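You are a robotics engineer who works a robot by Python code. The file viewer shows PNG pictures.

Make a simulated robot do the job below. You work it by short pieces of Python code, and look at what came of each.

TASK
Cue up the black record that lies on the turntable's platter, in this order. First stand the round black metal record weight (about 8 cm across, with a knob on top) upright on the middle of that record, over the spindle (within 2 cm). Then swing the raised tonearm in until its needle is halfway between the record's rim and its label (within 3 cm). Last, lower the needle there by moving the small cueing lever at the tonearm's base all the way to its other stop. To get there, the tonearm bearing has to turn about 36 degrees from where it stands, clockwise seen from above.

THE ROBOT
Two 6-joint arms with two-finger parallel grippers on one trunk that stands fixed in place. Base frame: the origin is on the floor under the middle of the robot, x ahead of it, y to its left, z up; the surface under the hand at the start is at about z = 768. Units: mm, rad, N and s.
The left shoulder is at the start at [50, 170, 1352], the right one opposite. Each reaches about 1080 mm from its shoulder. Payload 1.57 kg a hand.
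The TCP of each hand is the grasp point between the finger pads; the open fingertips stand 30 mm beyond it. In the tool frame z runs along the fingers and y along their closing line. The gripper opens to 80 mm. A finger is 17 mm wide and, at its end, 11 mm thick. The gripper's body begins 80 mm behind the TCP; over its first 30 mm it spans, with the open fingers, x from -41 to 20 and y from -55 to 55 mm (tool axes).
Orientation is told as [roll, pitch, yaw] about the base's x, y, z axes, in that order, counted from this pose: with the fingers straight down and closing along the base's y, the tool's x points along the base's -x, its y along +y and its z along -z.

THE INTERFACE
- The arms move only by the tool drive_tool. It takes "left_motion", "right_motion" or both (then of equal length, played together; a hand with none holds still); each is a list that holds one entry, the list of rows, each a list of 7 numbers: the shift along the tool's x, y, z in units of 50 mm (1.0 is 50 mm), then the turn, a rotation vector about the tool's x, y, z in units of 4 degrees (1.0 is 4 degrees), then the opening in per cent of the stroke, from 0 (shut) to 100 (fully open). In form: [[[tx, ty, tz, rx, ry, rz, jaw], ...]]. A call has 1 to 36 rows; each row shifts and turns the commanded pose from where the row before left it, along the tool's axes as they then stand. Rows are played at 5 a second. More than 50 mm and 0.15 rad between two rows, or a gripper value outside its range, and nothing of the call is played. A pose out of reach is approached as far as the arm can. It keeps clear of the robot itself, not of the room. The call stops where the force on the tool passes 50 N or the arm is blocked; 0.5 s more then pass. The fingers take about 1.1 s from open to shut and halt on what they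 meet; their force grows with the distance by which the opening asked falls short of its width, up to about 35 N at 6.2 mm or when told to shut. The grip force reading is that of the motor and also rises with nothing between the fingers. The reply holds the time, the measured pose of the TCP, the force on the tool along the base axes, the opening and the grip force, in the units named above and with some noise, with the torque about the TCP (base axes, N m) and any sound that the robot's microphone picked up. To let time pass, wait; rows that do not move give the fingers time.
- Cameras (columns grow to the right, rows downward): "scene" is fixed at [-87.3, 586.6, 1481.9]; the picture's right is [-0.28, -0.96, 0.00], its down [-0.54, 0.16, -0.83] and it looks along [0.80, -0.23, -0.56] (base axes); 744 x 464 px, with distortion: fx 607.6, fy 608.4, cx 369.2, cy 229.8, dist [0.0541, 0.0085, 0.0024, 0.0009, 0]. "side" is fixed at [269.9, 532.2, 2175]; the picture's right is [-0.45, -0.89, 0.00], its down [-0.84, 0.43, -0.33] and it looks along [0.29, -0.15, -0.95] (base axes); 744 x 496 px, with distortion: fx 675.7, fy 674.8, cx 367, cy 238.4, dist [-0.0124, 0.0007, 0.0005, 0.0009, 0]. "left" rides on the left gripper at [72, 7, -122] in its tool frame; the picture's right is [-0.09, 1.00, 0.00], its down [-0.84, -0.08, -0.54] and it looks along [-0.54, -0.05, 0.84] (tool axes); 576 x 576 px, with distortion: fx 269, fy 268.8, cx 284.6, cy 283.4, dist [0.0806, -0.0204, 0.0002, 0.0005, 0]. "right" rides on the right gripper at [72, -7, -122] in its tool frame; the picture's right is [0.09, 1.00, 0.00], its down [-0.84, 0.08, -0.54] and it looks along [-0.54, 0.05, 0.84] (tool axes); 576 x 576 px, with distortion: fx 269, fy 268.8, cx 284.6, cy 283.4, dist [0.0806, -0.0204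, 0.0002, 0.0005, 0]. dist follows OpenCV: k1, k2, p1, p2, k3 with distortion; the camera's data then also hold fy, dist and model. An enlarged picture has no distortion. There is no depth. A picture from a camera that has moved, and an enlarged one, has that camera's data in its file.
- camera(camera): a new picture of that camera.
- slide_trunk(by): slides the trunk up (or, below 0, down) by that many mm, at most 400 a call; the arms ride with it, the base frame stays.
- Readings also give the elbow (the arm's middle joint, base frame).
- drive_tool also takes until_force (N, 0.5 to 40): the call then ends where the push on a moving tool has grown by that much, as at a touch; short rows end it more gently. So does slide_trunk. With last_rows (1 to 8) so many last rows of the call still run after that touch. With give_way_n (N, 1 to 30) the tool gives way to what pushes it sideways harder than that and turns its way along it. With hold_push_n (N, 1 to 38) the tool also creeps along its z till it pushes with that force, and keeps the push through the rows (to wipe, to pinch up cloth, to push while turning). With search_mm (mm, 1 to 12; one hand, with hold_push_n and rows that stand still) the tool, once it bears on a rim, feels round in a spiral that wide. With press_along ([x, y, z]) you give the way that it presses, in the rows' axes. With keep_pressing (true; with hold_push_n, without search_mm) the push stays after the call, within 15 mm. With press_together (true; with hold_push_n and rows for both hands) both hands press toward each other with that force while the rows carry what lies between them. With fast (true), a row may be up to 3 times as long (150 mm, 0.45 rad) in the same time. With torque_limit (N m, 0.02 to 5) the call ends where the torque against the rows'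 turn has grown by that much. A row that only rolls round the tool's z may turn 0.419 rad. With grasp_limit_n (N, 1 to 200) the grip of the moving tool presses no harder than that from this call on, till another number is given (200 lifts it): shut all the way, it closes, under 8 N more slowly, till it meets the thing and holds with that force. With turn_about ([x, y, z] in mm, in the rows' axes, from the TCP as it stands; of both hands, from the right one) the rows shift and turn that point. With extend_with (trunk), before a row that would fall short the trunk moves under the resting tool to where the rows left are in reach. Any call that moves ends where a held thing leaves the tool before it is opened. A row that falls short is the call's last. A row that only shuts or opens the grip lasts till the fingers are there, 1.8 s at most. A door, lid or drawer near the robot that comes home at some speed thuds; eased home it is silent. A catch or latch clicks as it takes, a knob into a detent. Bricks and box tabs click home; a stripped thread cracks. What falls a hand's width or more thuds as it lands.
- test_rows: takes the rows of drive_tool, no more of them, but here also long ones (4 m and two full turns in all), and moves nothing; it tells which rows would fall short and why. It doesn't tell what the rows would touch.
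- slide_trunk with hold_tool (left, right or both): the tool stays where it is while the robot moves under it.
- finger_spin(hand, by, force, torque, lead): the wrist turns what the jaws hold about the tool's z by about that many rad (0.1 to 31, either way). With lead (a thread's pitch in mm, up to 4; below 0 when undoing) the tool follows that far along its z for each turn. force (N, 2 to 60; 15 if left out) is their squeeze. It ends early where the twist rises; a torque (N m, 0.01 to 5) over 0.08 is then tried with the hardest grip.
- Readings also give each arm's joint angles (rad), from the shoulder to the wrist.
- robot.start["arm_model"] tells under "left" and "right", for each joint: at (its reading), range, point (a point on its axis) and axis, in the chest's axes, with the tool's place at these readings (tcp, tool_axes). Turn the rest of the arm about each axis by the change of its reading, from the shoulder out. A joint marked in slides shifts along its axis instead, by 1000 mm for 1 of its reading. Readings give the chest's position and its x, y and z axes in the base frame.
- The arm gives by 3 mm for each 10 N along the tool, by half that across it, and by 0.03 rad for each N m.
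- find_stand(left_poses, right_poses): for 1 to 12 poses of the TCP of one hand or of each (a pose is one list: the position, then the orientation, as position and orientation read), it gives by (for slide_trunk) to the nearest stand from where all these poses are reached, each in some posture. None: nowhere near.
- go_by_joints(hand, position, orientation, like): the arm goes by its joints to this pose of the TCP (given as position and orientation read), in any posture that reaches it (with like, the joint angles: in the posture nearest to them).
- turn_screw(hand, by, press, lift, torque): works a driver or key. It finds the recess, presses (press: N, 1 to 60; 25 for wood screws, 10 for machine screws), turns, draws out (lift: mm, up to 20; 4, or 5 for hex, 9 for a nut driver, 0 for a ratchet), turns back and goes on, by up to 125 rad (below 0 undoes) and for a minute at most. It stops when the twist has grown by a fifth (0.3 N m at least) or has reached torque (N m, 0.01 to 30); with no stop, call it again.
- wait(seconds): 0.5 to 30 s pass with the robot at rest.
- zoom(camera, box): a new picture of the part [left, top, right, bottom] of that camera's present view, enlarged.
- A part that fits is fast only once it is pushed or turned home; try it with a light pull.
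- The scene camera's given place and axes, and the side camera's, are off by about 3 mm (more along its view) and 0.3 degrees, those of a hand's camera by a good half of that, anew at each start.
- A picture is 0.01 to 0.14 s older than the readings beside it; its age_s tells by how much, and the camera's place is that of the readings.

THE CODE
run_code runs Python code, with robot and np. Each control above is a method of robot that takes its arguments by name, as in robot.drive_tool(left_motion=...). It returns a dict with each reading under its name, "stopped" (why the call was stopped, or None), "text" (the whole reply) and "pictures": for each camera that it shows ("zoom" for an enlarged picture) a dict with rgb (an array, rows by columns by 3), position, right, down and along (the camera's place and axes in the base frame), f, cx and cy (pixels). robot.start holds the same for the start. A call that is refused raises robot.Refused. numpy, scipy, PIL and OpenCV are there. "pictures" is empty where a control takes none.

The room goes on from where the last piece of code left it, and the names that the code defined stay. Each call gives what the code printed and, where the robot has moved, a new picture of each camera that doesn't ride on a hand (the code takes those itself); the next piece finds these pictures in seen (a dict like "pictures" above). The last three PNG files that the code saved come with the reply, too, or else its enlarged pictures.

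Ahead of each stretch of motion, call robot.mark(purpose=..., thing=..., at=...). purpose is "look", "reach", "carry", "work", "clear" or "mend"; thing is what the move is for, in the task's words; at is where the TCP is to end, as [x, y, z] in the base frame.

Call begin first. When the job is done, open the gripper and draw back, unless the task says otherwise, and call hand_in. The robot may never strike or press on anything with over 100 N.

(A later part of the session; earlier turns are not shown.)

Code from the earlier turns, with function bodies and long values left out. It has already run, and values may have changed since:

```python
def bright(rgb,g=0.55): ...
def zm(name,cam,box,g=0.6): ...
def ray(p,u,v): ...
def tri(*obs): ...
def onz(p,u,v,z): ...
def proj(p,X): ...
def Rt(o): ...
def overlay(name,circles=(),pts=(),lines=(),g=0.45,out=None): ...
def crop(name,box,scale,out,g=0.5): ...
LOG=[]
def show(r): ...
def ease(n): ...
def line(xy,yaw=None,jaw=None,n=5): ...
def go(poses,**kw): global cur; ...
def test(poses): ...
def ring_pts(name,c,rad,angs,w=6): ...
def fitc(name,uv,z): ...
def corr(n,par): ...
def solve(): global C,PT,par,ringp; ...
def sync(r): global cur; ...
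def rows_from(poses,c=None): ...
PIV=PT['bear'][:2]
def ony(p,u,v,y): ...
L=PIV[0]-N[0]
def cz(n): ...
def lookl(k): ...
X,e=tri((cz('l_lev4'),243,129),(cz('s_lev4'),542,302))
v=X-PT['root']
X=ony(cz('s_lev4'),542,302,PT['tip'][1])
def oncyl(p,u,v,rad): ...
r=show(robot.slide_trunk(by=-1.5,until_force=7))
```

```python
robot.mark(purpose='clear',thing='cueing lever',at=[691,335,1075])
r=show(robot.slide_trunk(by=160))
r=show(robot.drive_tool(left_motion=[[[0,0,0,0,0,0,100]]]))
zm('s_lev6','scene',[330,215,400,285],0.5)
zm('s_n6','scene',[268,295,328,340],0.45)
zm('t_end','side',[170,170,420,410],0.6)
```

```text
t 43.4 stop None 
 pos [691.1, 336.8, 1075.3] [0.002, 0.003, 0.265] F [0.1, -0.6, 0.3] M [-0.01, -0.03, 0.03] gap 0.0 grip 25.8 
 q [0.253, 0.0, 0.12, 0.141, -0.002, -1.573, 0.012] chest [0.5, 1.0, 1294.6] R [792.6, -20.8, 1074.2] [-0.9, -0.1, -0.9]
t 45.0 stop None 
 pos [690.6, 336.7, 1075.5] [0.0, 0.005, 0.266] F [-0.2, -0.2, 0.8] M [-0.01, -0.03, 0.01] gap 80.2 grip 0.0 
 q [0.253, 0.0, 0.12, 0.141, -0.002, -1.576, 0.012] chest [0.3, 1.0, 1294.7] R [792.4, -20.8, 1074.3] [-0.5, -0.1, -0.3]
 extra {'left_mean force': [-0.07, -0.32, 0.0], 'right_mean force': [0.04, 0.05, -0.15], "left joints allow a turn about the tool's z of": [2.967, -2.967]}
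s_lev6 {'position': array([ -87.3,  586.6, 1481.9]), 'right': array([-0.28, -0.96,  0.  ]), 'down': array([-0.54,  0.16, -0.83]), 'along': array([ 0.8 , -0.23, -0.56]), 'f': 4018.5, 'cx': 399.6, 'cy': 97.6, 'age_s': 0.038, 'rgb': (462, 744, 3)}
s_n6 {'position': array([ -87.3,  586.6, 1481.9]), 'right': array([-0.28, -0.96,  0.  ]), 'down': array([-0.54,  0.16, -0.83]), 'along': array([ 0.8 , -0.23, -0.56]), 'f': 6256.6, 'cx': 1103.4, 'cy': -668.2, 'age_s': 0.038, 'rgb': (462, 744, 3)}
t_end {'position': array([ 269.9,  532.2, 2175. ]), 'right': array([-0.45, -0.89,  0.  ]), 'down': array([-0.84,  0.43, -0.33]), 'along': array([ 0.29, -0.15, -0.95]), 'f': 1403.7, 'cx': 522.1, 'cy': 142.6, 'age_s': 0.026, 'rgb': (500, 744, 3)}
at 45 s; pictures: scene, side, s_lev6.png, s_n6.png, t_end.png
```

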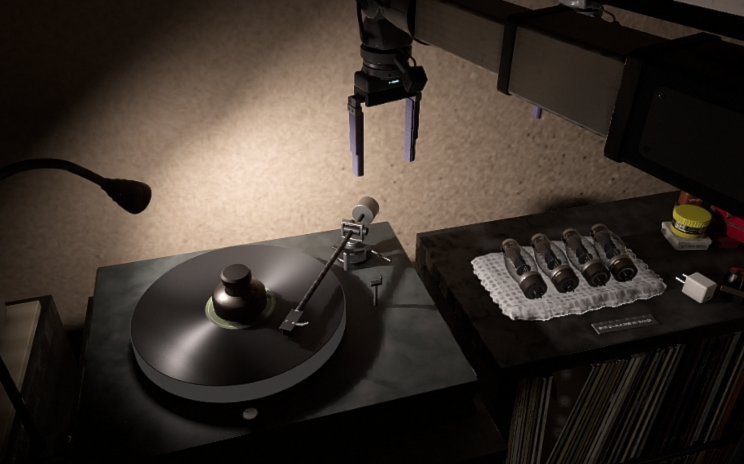

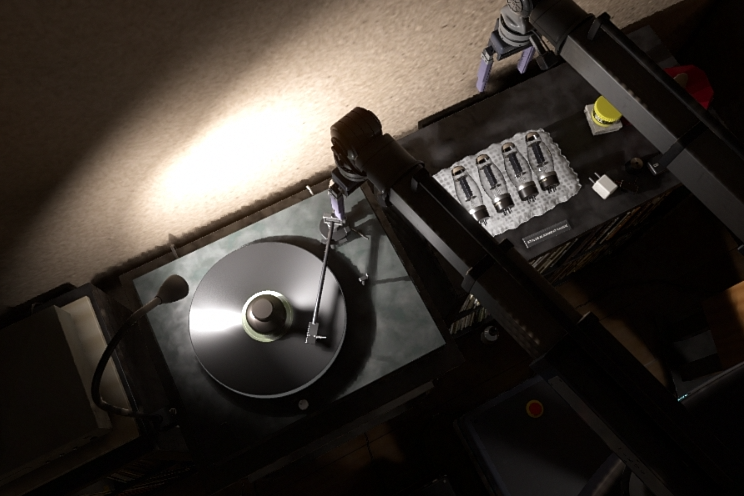

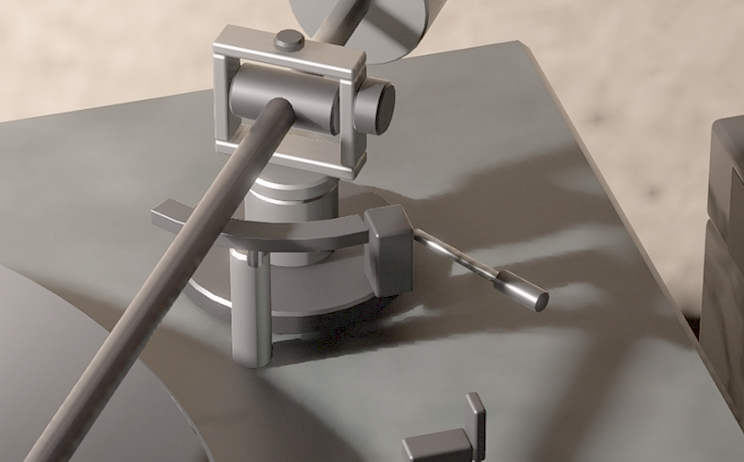

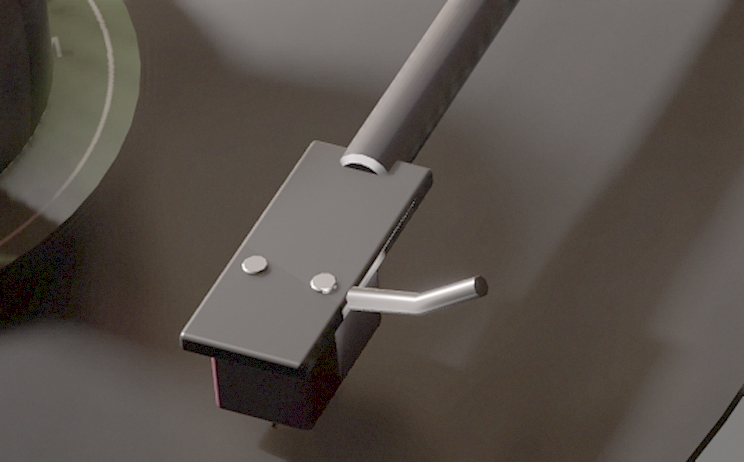

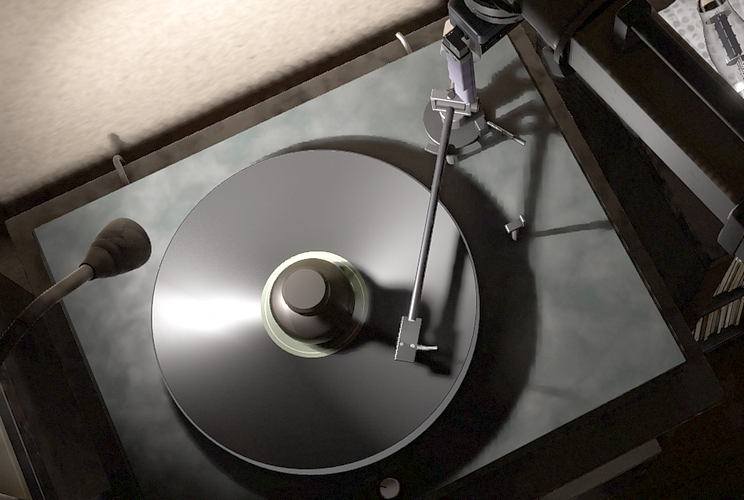

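Request:
hand_in()

```text
Handed in.
```

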